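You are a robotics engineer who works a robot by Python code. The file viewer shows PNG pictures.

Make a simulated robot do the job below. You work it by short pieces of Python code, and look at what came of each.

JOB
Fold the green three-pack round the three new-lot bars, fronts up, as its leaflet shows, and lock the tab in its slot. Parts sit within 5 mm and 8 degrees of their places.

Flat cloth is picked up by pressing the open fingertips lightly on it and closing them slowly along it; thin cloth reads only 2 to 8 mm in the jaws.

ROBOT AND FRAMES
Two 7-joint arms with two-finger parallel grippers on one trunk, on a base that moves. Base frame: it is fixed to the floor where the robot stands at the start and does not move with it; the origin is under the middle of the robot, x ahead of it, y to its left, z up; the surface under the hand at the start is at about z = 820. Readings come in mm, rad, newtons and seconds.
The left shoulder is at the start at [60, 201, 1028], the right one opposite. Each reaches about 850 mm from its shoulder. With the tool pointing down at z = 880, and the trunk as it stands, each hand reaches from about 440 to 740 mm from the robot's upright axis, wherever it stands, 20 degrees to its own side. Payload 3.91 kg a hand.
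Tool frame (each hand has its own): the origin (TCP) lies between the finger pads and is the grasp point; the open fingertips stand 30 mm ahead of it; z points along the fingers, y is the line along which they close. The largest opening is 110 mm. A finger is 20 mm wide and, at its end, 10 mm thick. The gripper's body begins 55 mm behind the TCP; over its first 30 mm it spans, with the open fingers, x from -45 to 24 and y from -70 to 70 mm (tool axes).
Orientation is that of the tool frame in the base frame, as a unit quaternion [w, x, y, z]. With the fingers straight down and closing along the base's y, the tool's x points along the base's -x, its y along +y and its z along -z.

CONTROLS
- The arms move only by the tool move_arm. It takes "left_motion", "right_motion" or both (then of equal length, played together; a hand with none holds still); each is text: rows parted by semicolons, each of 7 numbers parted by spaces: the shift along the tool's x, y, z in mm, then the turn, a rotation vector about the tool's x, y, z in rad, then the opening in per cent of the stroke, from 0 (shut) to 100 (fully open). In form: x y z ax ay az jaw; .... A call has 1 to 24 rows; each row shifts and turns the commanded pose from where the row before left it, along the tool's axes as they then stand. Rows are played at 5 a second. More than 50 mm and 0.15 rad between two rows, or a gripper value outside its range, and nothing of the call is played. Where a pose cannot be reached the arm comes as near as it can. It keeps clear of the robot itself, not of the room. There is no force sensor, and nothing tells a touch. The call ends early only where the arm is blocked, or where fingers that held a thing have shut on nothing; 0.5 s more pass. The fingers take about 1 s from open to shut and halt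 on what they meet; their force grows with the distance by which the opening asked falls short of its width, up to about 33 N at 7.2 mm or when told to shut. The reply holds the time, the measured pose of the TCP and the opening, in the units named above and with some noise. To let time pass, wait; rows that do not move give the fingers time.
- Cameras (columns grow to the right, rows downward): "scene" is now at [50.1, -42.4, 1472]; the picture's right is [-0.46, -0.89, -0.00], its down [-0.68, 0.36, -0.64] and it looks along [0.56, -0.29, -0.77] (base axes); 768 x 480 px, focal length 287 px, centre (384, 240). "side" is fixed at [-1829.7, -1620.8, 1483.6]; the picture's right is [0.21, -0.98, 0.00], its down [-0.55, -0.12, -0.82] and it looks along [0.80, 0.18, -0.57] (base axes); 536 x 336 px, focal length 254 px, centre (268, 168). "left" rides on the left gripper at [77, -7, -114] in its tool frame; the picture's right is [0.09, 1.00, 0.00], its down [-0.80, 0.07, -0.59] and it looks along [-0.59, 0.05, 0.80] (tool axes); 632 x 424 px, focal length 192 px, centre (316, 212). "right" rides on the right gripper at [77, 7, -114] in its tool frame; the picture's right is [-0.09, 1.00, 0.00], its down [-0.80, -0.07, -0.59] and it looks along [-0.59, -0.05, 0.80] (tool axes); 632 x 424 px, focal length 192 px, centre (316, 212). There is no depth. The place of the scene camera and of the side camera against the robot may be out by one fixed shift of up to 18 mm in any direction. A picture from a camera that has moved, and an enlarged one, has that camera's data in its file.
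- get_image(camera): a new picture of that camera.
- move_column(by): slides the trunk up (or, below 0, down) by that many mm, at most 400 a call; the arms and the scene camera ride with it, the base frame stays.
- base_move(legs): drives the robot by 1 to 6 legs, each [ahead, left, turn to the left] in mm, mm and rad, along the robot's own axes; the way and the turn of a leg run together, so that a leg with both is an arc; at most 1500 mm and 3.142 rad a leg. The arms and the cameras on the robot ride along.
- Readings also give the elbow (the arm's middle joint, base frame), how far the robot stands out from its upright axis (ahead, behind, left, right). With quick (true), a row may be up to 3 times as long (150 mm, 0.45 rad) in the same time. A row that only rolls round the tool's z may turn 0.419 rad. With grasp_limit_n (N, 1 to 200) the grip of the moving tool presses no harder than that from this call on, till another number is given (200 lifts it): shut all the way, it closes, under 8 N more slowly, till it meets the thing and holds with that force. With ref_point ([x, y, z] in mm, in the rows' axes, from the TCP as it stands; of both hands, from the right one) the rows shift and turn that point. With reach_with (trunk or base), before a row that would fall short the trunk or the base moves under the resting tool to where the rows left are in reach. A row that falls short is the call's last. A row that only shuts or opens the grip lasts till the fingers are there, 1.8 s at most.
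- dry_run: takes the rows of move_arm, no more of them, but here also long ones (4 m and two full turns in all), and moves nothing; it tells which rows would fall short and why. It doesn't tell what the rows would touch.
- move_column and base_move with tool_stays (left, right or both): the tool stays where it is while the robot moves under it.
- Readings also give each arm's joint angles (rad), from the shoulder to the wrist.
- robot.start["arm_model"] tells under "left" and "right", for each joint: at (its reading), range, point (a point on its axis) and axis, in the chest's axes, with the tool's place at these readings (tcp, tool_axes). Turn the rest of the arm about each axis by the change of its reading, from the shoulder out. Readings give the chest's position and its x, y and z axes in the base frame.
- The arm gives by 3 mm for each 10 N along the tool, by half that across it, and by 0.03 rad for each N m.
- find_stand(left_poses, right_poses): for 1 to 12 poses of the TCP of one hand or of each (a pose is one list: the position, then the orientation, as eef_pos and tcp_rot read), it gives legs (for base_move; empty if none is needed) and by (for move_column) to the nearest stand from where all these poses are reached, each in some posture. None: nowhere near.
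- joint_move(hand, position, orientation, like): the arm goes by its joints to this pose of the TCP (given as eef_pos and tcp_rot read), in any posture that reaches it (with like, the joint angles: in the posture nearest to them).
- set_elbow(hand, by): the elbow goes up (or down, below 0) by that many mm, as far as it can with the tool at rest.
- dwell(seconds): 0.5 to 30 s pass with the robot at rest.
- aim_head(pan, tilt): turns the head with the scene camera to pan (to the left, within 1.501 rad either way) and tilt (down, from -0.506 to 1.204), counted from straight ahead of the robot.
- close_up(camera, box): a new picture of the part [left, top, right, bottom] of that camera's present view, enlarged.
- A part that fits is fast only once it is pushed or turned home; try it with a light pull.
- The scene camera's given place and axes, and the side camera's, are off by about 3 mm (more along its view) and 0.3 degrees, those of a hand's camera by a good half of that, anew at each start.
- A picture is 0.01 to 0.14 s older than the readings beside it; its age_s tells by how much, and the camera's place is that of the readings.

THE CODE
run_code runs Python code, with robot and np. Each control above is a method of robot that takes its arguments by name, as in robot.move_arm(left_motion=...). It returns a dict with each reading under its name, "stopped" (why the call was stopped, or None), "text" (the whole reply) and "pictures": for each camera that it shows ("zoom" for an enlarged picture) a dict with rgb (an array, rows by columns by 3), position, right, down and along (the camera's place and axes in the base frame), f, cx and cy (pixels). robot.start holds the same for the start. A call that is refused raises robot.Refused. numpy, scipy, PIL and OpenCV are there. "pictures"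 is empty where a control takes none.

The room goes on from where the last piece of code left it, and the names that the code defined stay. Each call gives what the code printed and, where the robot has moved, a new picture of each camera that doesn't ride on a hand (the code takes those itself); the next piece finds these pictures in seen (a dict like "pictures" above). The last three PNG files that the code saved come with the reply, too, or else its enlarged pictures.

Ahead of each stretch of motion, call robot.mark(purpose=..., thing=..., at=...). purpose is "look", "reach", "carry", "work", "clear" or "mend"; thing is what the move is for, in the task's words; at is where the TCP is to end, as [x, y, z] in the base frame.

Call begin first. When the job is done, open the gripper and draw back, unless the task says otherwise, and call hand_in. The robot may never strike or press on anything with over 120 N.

Request:
begin()

```text
The code runs in /workdir/runs/start0.
time: 0.0
left_eef_pos: [372.2, -58.4, 1088.1]
left_tcp_rot: [0.0, 0.001, 1.0, 0.001]
left_opening: 109.7
left_joint angles: [-0.869, 0.536, -0.075, 1.464, -0.206, 1.401, 0.862]
left_elbow: [173.6, 177.3, 1346.5]
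right_eef_pos: [368.9, -449.0, 1138.0]
right_tcp_rot: [0.0, 0.0, 1.0, 0.0]
right_opening: 110.1
right_joint angles: [-0.033, 0.07, -0.45, 1.367, -0.29, 1.567, -0.435]
right_elbow: [85.2, -317.8, 1345.7]
trunk travel left (down, up): [-472.0, 118.0]
robot x, y, heading: [2.3, 2.8, 0.001]
stands out: [426.0, 287.0, 298.0, 519.0]
chest position: [1.3, -0.8, 1027.5]
chest axes: [[1.0, 0.0, -0.0013], [0.0, 1.0, 0.0011], [0.0013, -0.0011, 1.0]]
head pan, tilt: [-0.482, 0.878]
at 0 s; pictures: scene, side
```

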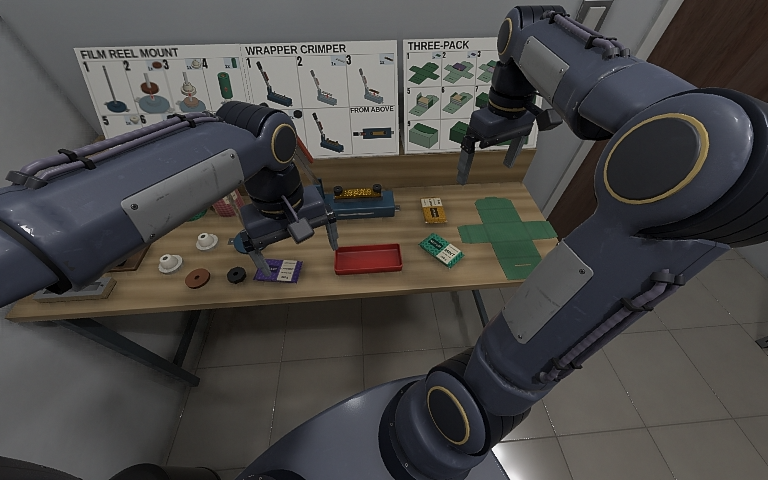

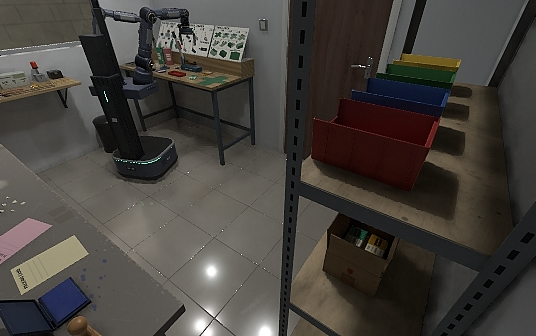

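```python
from PIL import Image
def save(p,name,scale=1):
    im=Image.fromarray(p['rgb'])
    if scale!=1: im=im.resize((int(im.width*scale),int(im.height*scale)),Image.LANCZOS)
    im.save(name)
print(robot.start.keys())
print(robot.start['arm_model'])
r=robot.close_up(camera='scene',box=[395,25,555,165]); save(r['pictures']['zoom'],'a.png')
print(r['text']); print({k:v for k,v in r['pictures']['zoom'].items() if k!='rgb'}, r['pictures']['zoom']['rgb'].shape)
r=robot.close_up(camera='scene',box=[405,180,575,295]); save(r['pictures']['zoom'],'b.png')
r=robot.get_image(camera='right'); save(r['pictures']['right'],'c.png',2)
```

```text
dict_keys(['stopped', 'text', 'time', 'left_eef_pos', 'left_tcp_rot', 'left_opening', 'left_joint angles', 'left_elbow', 'right_eef_pos', 'right_tcp_rot', 'right_opening', 'right_joint angles', 'right_elbow', 'trunk travel left (down, up)', 'robot x, y, heading', 'stands out', 'chest position', 'chest axes', 'head pan, tilt', 'pictures', 'arm_model'])
{'left': {'at': [-0.8697, 0.53582, -0.07505, 1.46485, -0.20612, 1.40063, 0.86184], 'range': [[-2.25147, 2.25147], [-1.46608, 2.05949], [-2.56563, 2.56563], [0.03491, 2.6529], [-2.86234, 2.86234], [-2.00713, 2.00713], [-3.00197, 3.00197]], 'point': [[58.8, 147.2, -151.0], [58.6, 202.5, 0.1], [91.9, 195.4, 95.6], [169.5, 178.6, 318.5], [233.6, 103.9, 301.8], [369.8, -54.8, 266.2], [369.9, -54.9, 196.2]], 'axis': [[-0.0013, 0.3439, 0.939], [0.7644, 0.6057, -0.2208], [-0.3281, 0.0706, -0.942], [0.7207, 0.6634, -0.2013], [-0.642, 0.7482, 0.1675], [0.759, 0.6511, 0.0005], [-0.0016, 0.0011, 1.0]], 'slides': [False, False, False, False, False, False, False], 'tcp': [370.1, -55.0, 61.2], 'tool_axes': [[-1.0, 0.0, -0.0016], [0.0, 1.0, -0.0011], [0.0016, -0.0011, -1.0]]}, 'right': {'at': [-0.03246, 0.06929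, -0.45029, 1.36589, -0.28885, 1.56748, -0.43441], 'range': [[-2.25147, 2.25147], [-1.46608, 2.05949], [-2.56563, 2.56563], [0.03491, 2.6529], [-2.86234, 2.86234], [-2.00713, 2.00713], [-3.00197, 3.00197]], 'point': [[58.8, -145.3, -150.7], [58.6, -200.3, 0.5], [65.5, -234.7, 95.7], [81.6, -314.9, 317.7], [172.1, -357.0, 317.6], [364.5, -446.4, 317.4], [364.7, -446.5, 247.4]], 'axis': [[0.0013, 0.3419, -0.9398], [-0.0329, 0.9392, 0.3417], [0.068, -0.339, 0.9384], [0.4044, 0.8692, 0.2847], [0.9068, -0.4215, -0.0011], [0.4215, 0.9068, -0.0002], [0.002, -0.0011, -1.0]], 'slides': [False, False, False, False, False, False, False], 'tcp': [364.9, -446.6, 112.4], 'tool_axes': [[-1.0, 0.0007, -0.002], [0.0007, 1.0, -0.0011], [0.002, -0.0011, -1.0]]}}
3.43 times; it has an f, cx and cy of its own
{'position': array([  50.1,  -42.4, 1472. ]), 'right': array([-4.633e-01, -8.862e-01, -3.000e-04]), 'down': array([-0.6832,  0.3574, -0.6368]), 'along': array([ 0.5644, -0.2948, -0.771 ]), 'f': 984.7, 'cx': 72.0, 'cy': 737.1, 'age_s': 0.023} (480, 768, 3)
at 0 s; pictures: a.png, b.png, c.png
```

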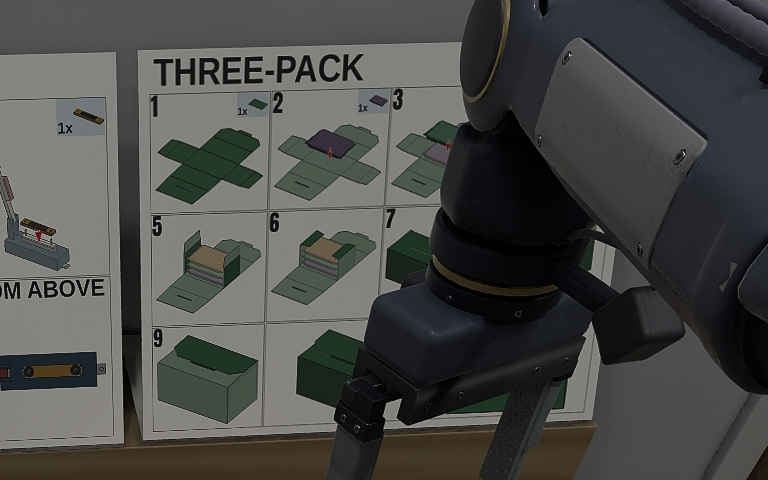

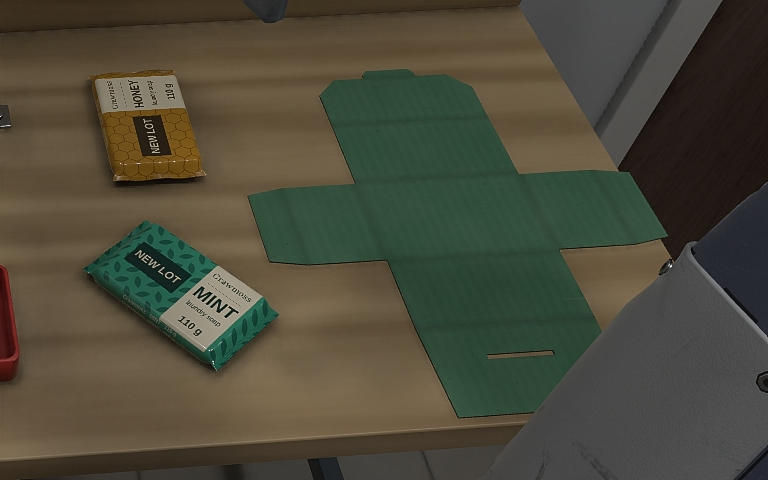

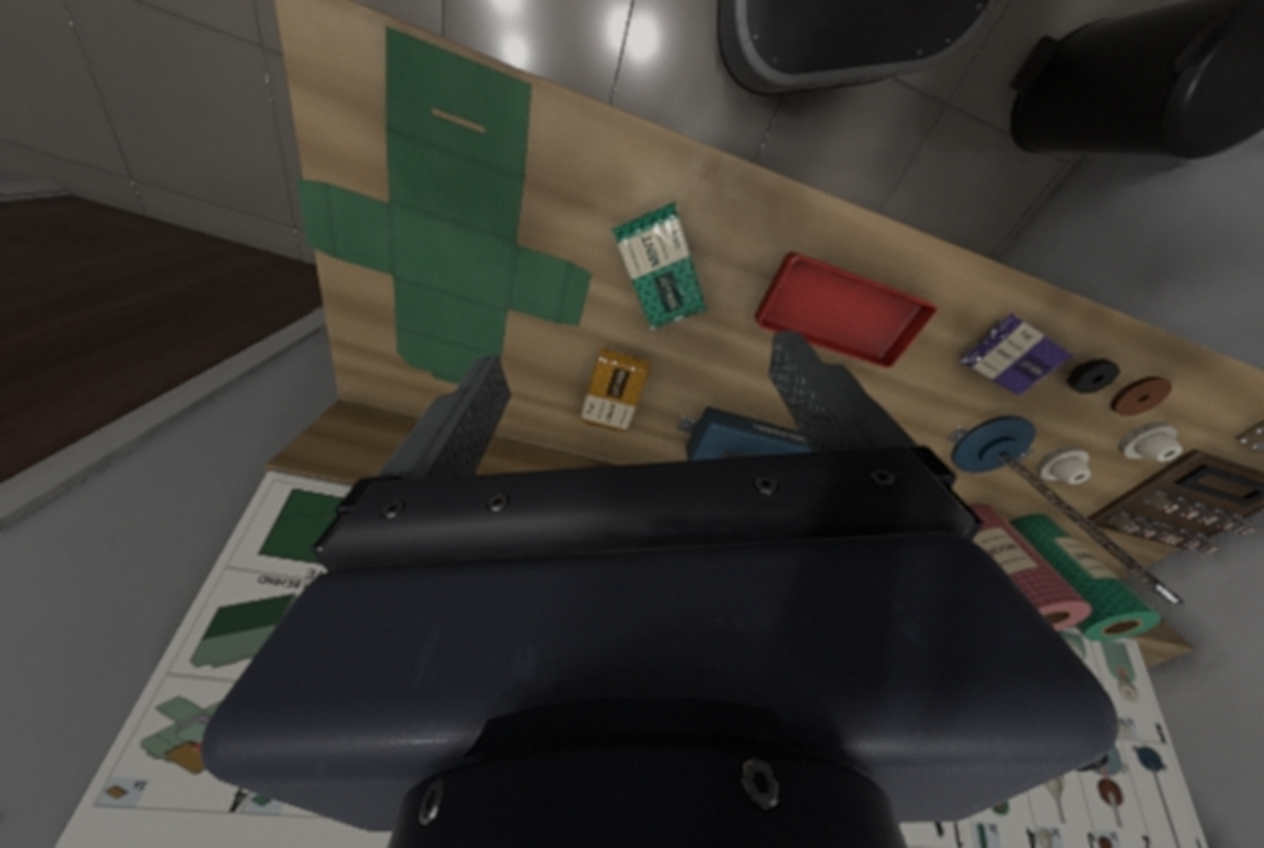

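```python
r=robot.get_image(camera='left'); save(r['pictures']['left'],'a.png',2)
r=robot.close_up(camera='scene',box=[230,235,330,300]); save(r['pictures']['zoom'],'b.png')
r=robot.close_up(camera='side',box=[170,15,260,90]); save(r['pictures']['zoom'],'c.png',2)
```

```text
at 0 s; pictures: a.png, b.png, c.png
```

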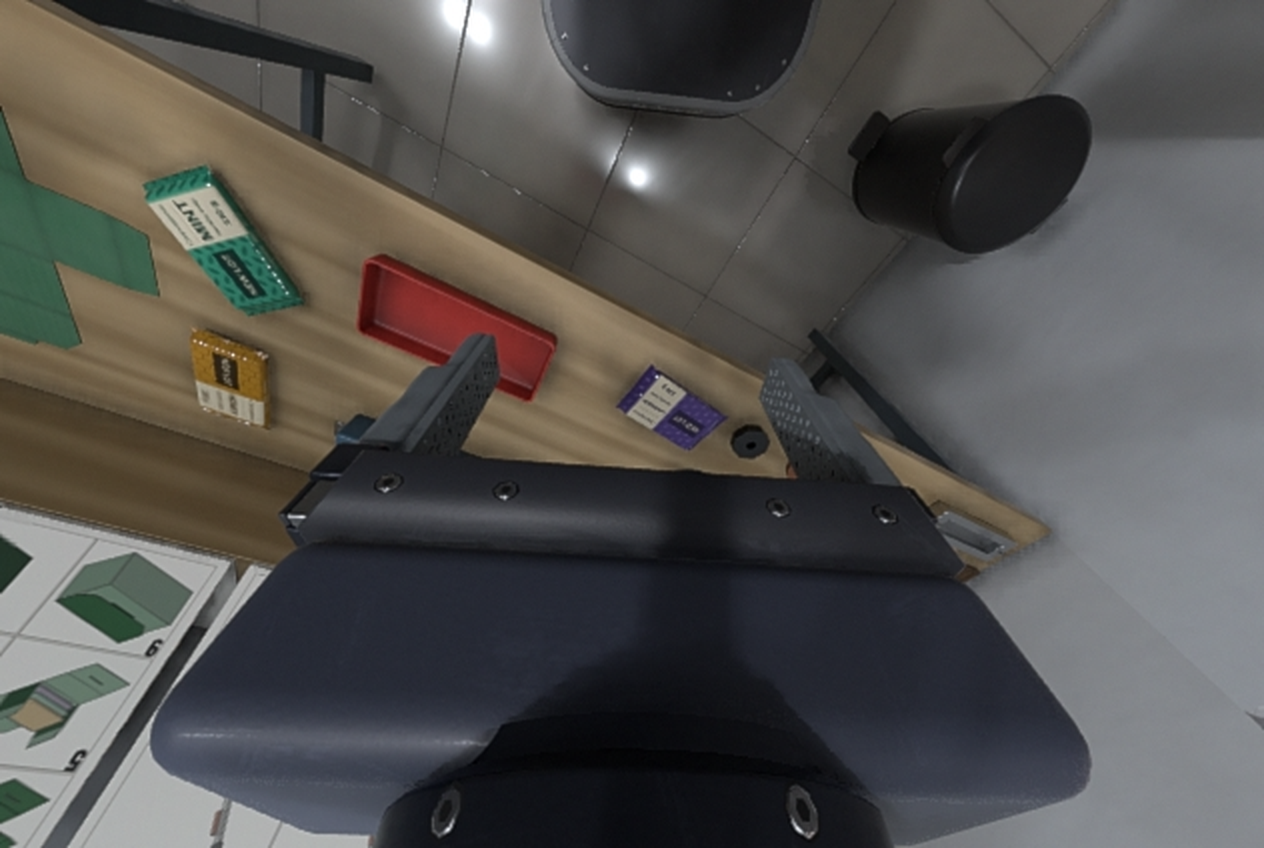

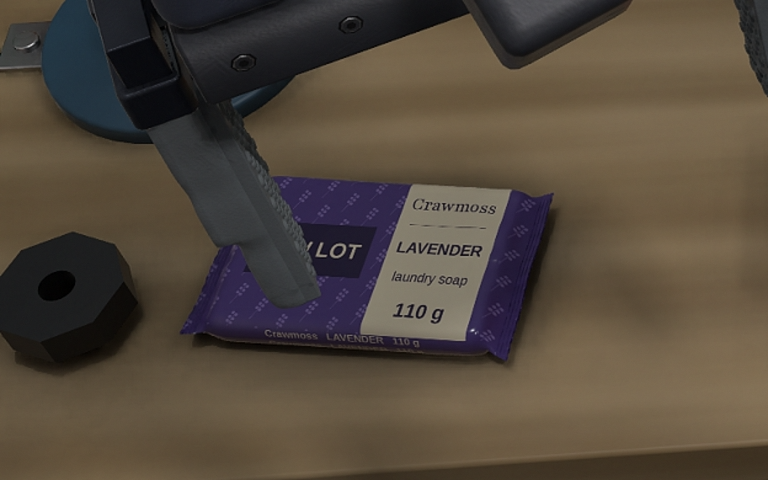

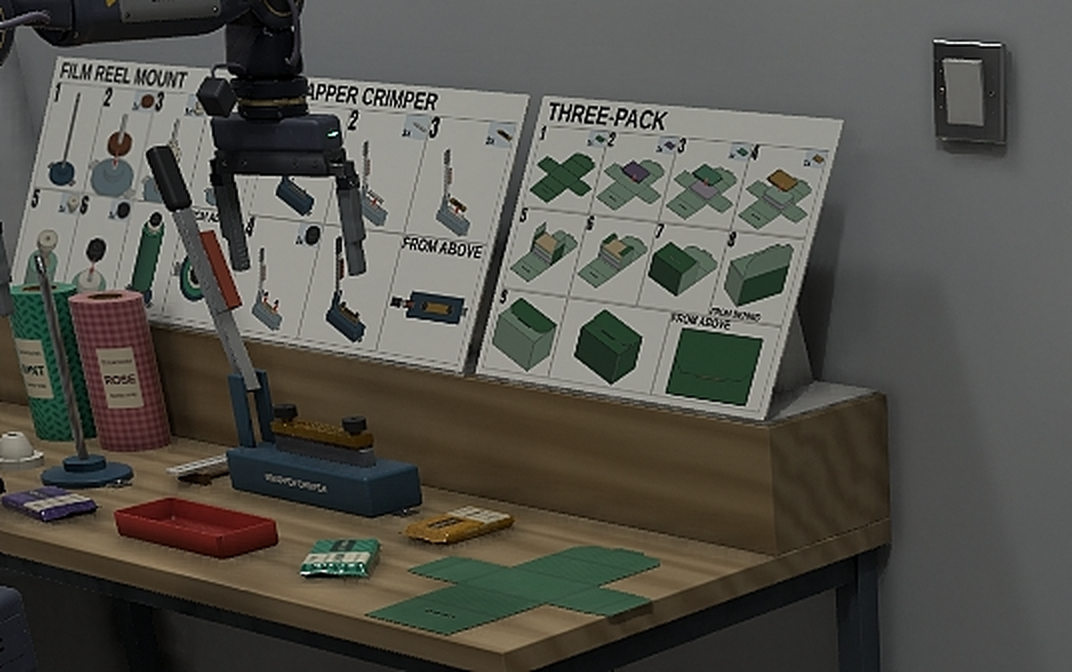

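```python
r=robot.close_up(camera='scene',box=[400,45,500,115]); save(r['pictures']['zoom'],'a.png',2);print(r['text'])
r=robot.close_up(camera='scene',box=[400,85,500,155]); save(r['pictures']['zoom'],'b.png',2)
r=robot.close_up(camera='side',box=[205,20,255,65]); save(r['pictures']['zoom'],'c.png',3);print(r['text'])
```

```text
6.86 times; it has an f, cx and cy of its own
7.47 times; it has an f, cx and cy of its own
at 0 s; pictures: a.png, b.png, c.png
```

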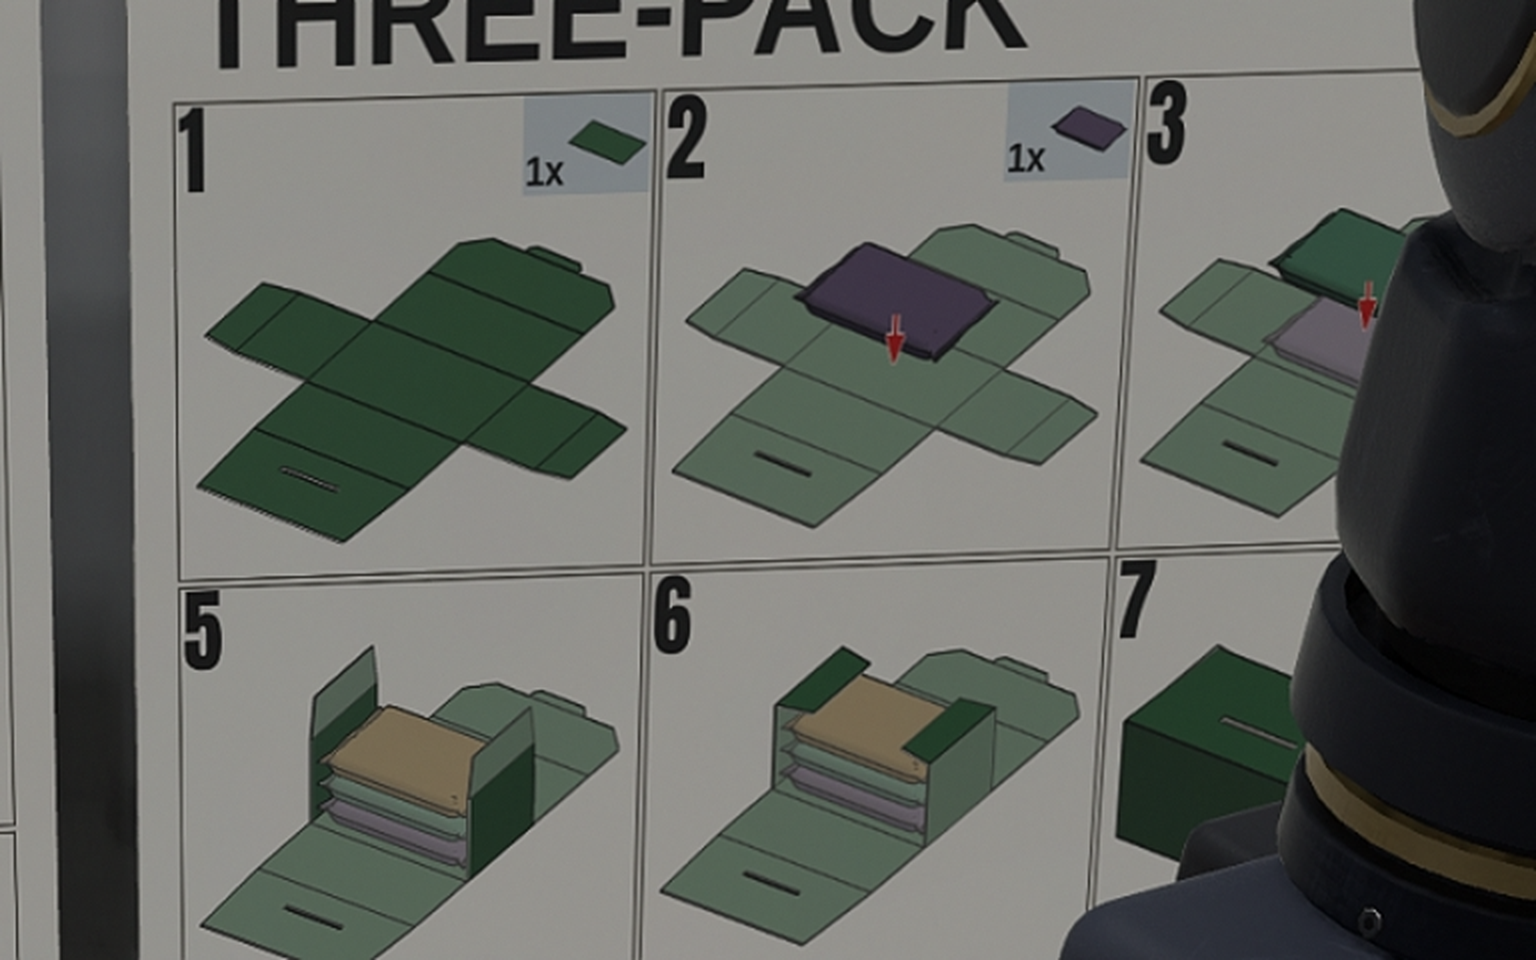

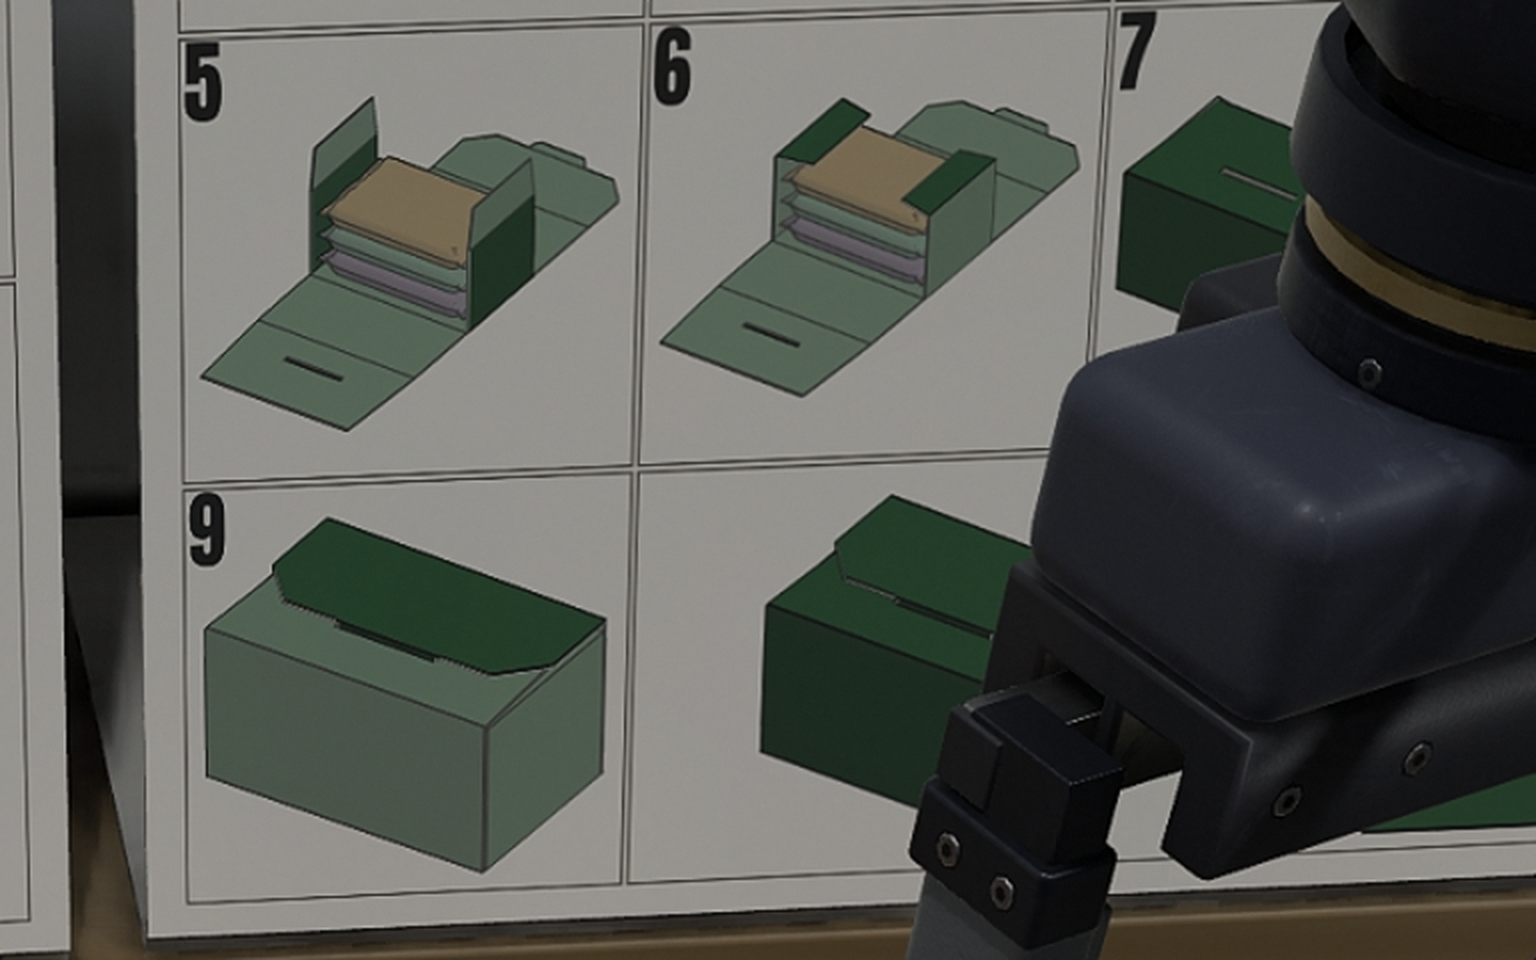

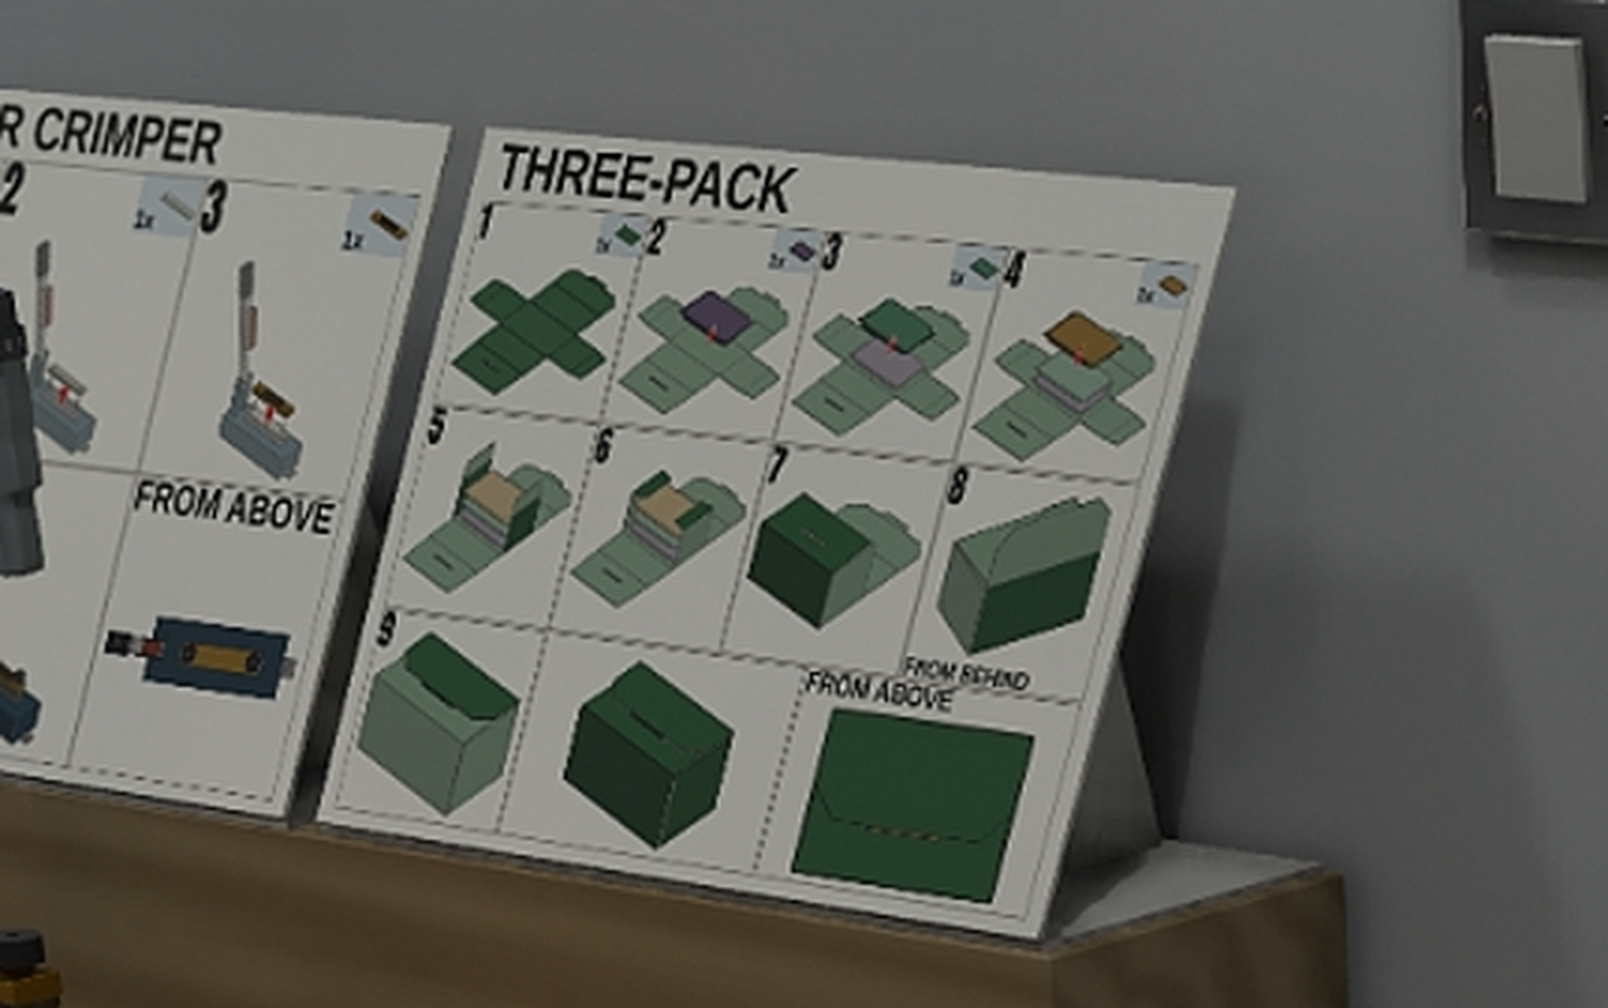

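```python
P={}
def zoom(cam,box,name,scale=2):
    r=robot.close_up(camera=cam,box=box); p=r['pictures']['zoom']; P[name]=p; save(p,name+'.png',scale); return p
def ray(p,u,v):
    d=np.array(p['along'])+np.array(p['right'])*(u-p['cx'])/p['f']+np.array(p['down'])*(v-p['cy'])/p['f']
    return np.array(p['position'],float),d/np.linalg.norm(d)
def hit(p,u,v,z):
    o,d=ray(p,u,v); return o+d*(z-o[2])/d[2]
def proj(p,X):
    d=np.array(X,float)-p['position']; a=d@p['along']
    return np.array([p['cx']+p['f']*(d@p['right'])/a,p['cy']+p['f']*(d@p['down'])/a]).T
def tri(rays):
    A=np.zeros((3,3));b=np.zeros(3)
    for o,d in rays:
        M=np.eye(3)-np.outer(d,d);A+=M;b+=M@o
    X=np.linalg.solve(A,b)
    return X,[np.linalg.norm(np.cross(X-o,d)) for o,d in rays]
zoom('scene',[445,190,573,290],'s1')
zoom('right',[135,0,315,200],'r1',3)
zoom('scene',[460,188,540,228],'s2')
```

```text
at 0 s; pictures: s1.png, r1.png, s2.png
```

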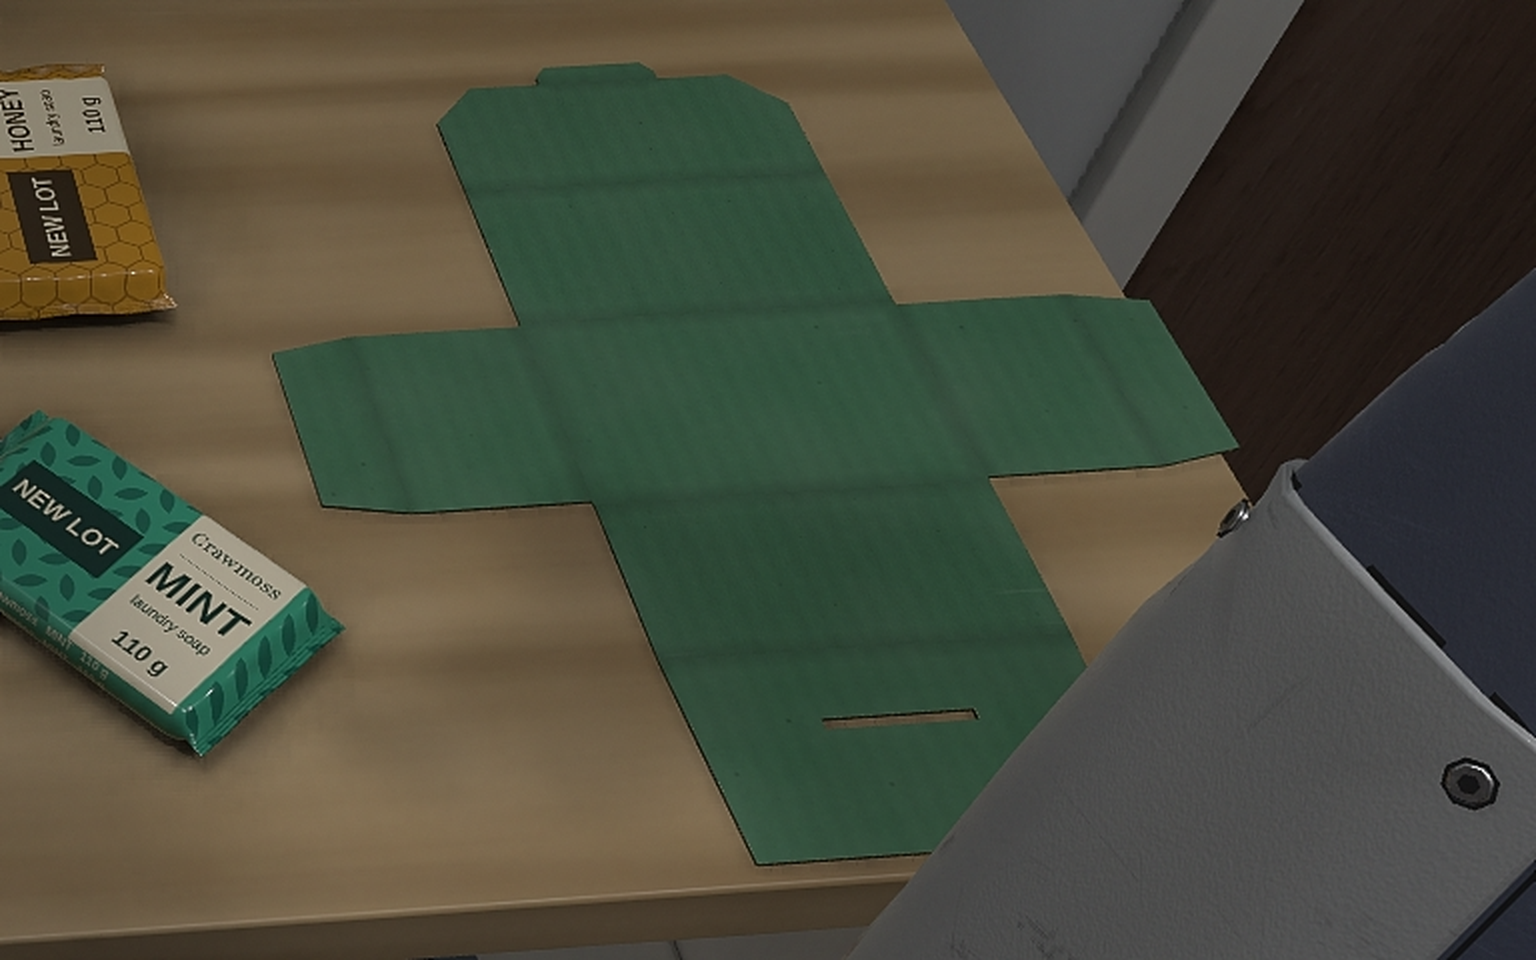

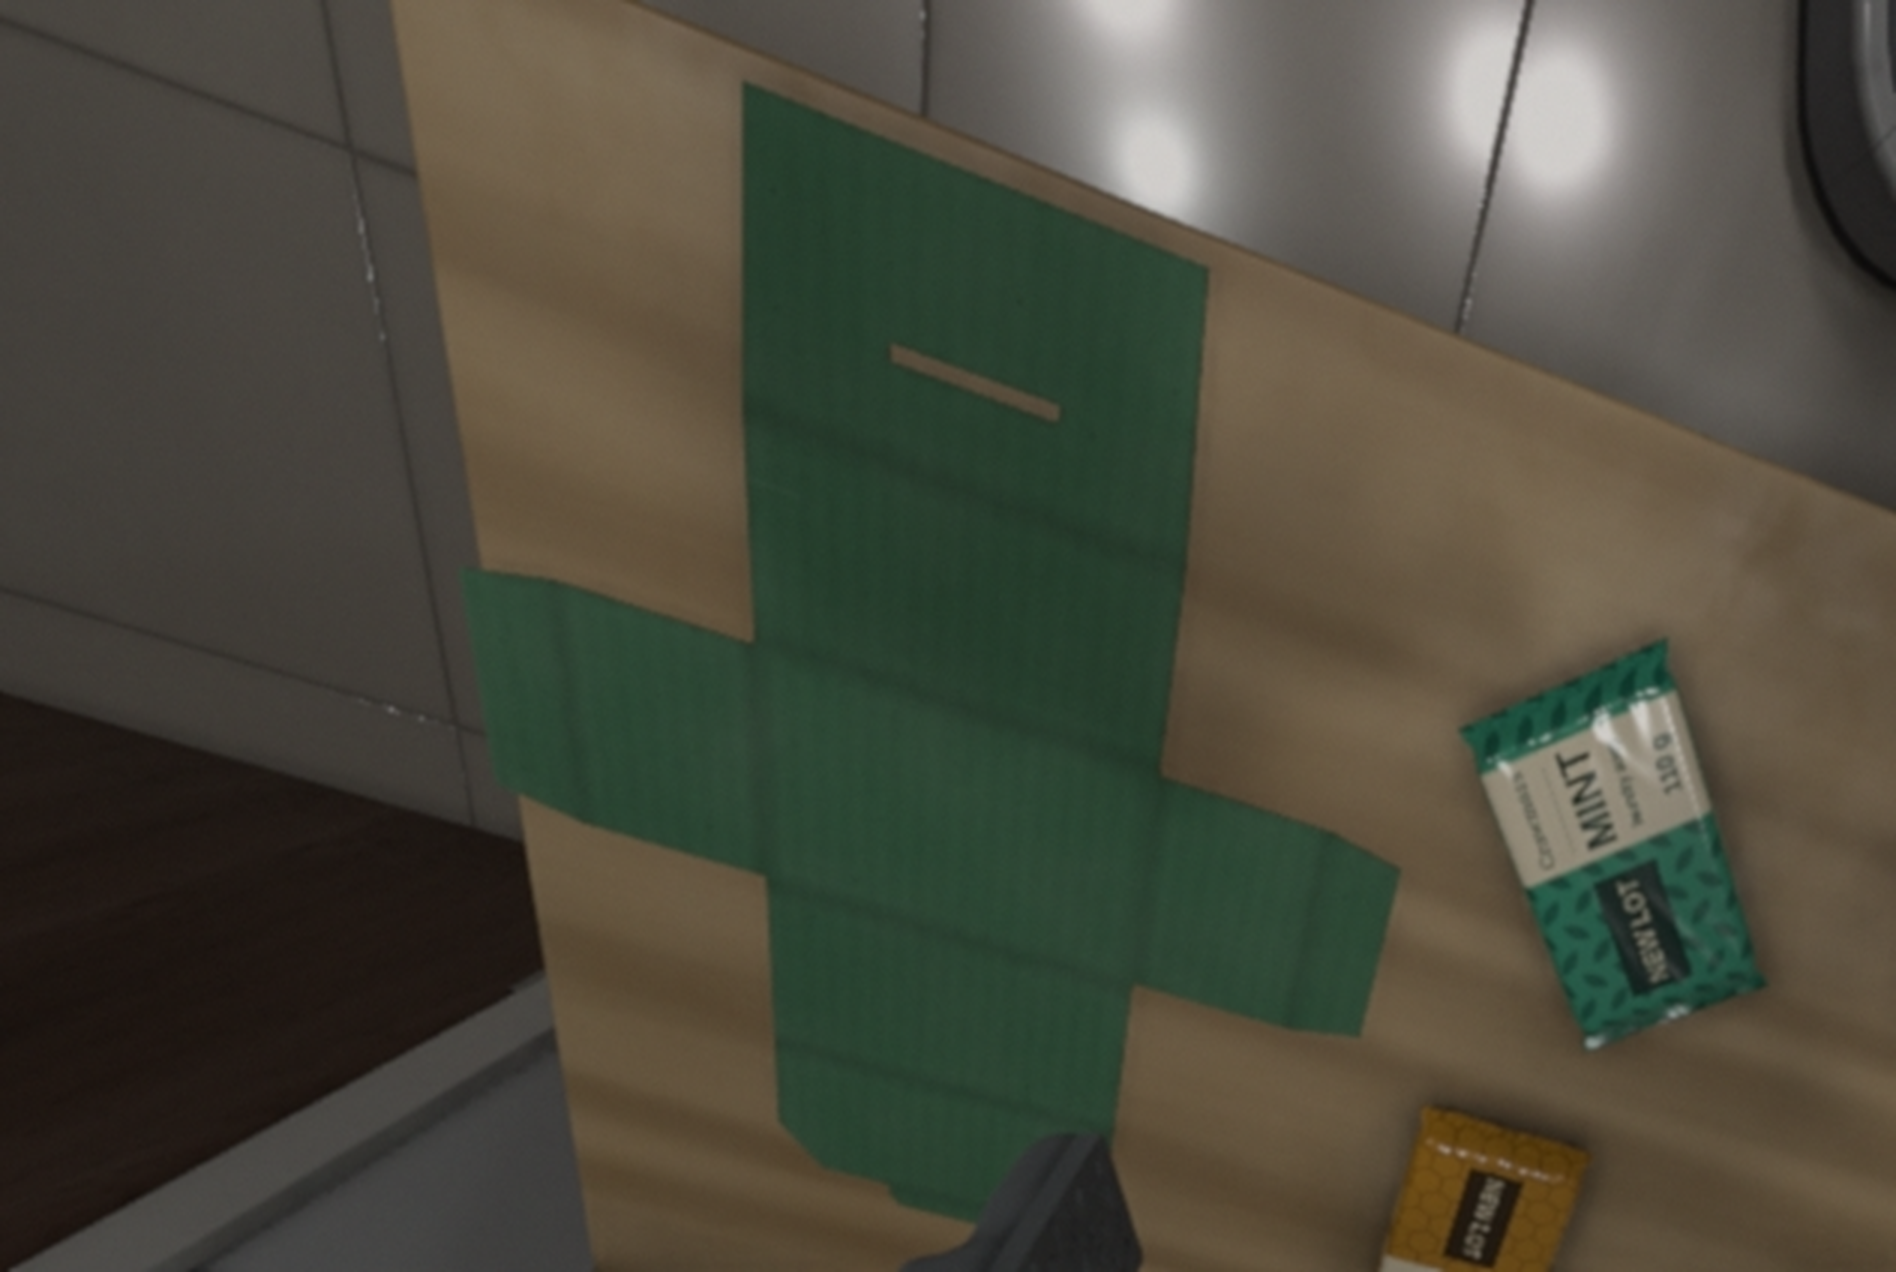

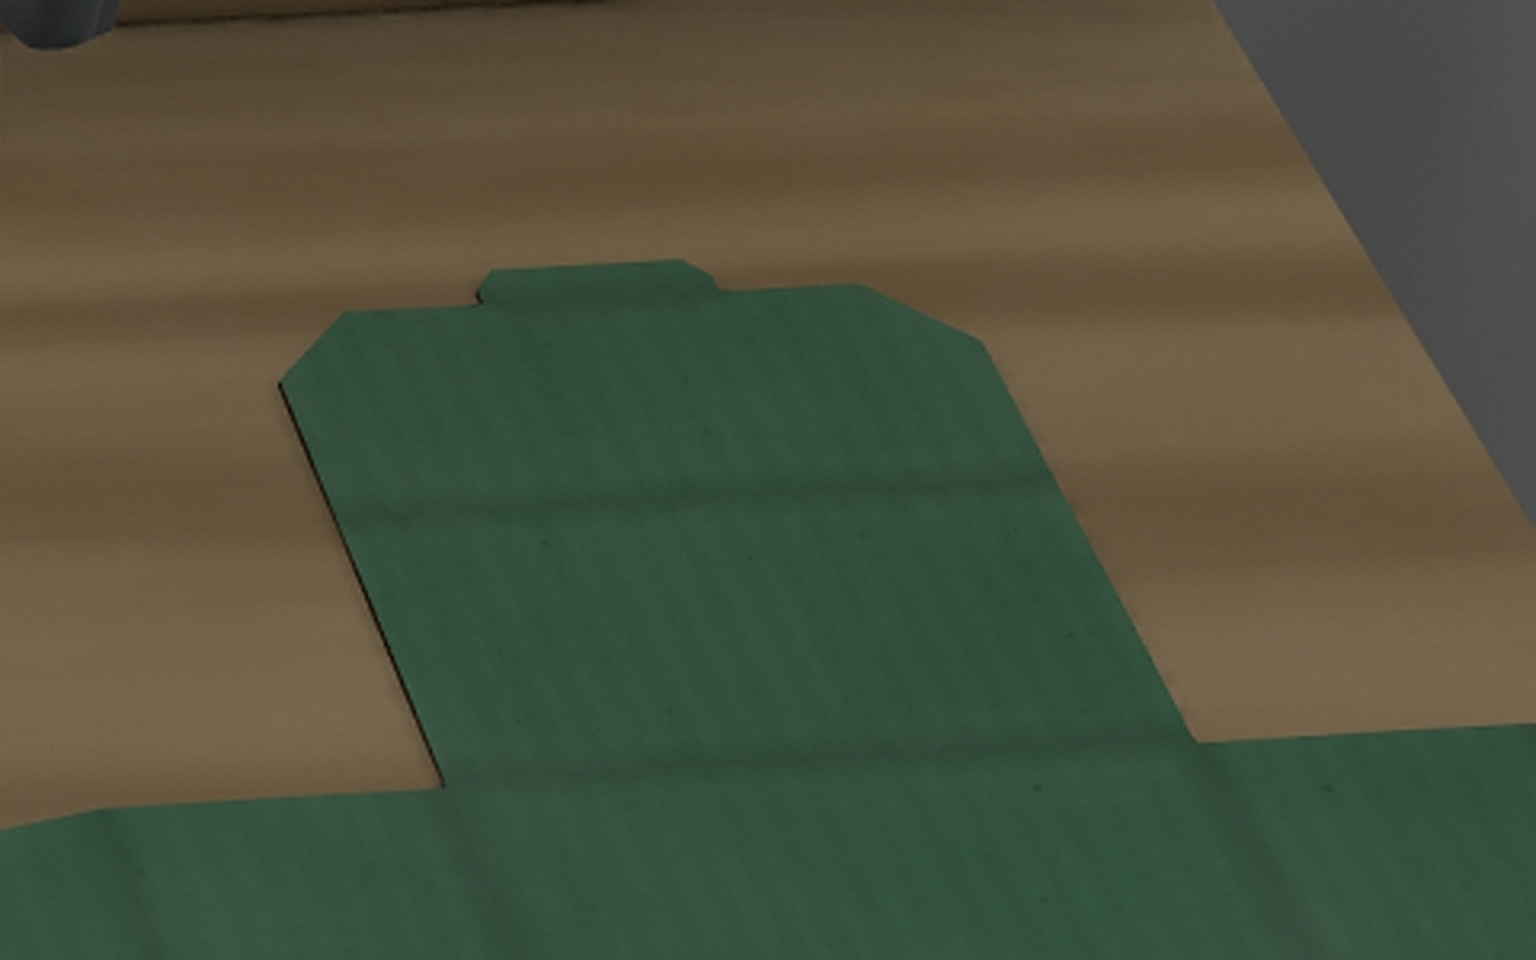

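```python
np.set_printoptions(precision=1,suppress=True,linewidth=160)
S={'A':(520,326),'B':(897,304),'C':(989,477),'D':(594,502),'Lb':(273,354),'Lf':(323,505),'Rb':(1149,300),'Rf':(1239,447),'Fl':(757,863),'slotR':(977,714),'slotL':(824,724),'Kr1':(790,103),'Kr2':(724,75),'Lcf':(415,512),'Lcb':(355,336),'Rcb':(1068,294),'Rcf':(1160,465)}
Rr={'A':(1133,984),'B':(766,877),'C':(754,641),'D':(1162,776),'Lb':(1360,1036),'Lf':(1400,869),'Rb':(499,785),'Rf':(463,568),'Fl':(1209,268),'slotR':(891,352),'slotL':(1060,414),'Kr1':(780,1120),'Kr2':(827,1168),'Lcf':(1332,831),'Lcb':(1293,1029),'Rcb':(585,824),'Rcf':(556,580)}
for k in S:
    X,e=tri([ray(P['s1'],S[k][0]/2,S[k][1]/2),ray(P['r1'],Rr[k][0]/3,Rr[k][1]/3)])
    print(k,X,np.array(e),hit(P['s1'],S[k][0]/2,S[k][1]/2,820),hit(P['r1'],Rr[k][0]/3,Rr[k][1]/3,820))
zoom('left',[0,40,180,230],'l1',3)
zoom('side',[195,60,240,90],'d1',3)
zoom('left',[290,165,380,235],'l2',2)
```

```text
A [ 438.7 -594.7  819.6] [4.3 4.3] [ 442.4 -592.7  820. ] [ 434.7 -596.4  820. ]
B [ 388.8 -705.4  824.4] [3.4 3.4] [ 393.4 -707.2  820. ] [ 387.3 -710.6  820. ]
C [ 321.6 -676.2  826. ] [3.6 3.6] [ 326.3 -678.7  820. ] [ 319.4 -682.3  820. ]
D [ 370.8 -565.3  821.7] [3.7 3.7] [ 374.8 -564.7  820. ] [ 367.9 -567.8  820. ]
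Lb [ 466.3 -517.4  817.8] [4.4 4.4] [ 469.4 -514.9  820. ] [ 461.1 -518.6  820. ]
Lf [ 408.2 -493.2  818.8] [4.7 4.7] [ 412.1 -490.8  820. ] [ 403.6 -495.   820. ]
Rb [ 352.3 -775.8  827.1] [2.8 2.8] [ 356.9 -780.8  820. ] [ 351.6 -784.2  820. ]
Rf [ 295.3 -751.8  827.2] [2.8 2.8] [ 299.2 -756.4  820. ] [ 293.7 -759.8  820. ]
Fl [ 250.7 -519.4  822.7] [4.3 4.3] [ 254.7 -518.2  820. ] [ 247.  -522.6  820. ]
slotR [ 259.5 -608.9  824.1] [3.7 3.7] [ 263.1 -609.2  820. ] [ 256.4 -613.3  820. ]
slotL [ 276.8 -567.8  823.8] [3.9 3.9] [ 280.9 -567.9  820. ] [ 273.6 -571.5  820. ]
Kr1 [ 476.  -741.8  824.1] [3.2 3.2] [ 481.4 -744.4  820. ] [ 475.  -746.4  820. ]
Kr2 [ 499.8 -735.8  819.9] [3.5 3.5] [ 502.8 -734.1  820. ] [ 496.6 -737.3  820. ]
Lcf [ 392.3 -513.7  822.2] [3.7 3.7] [ 396.9 -513.9  820. ] [ 389.5 -515.8  820. ]
Lcb [ 457.7 -540.5  824.1] [3.1 3.1] [ 463.5 -542.9  820. ] [ 456.3 -542.6  820. ]
Rcb [ 366.3 -755.4  826.5] [2.9 2.9] [ 371.  -759.6  820. ] [ 365.6 -762.7  820. ]
Rcf [ 301.2 -726.3  826.3] [3.6 3.6] [ 305.4 -729.   820. ] [ 299. -734.  820.]
at 0 s; pictures: l1.png, d1.png, l2.png
```

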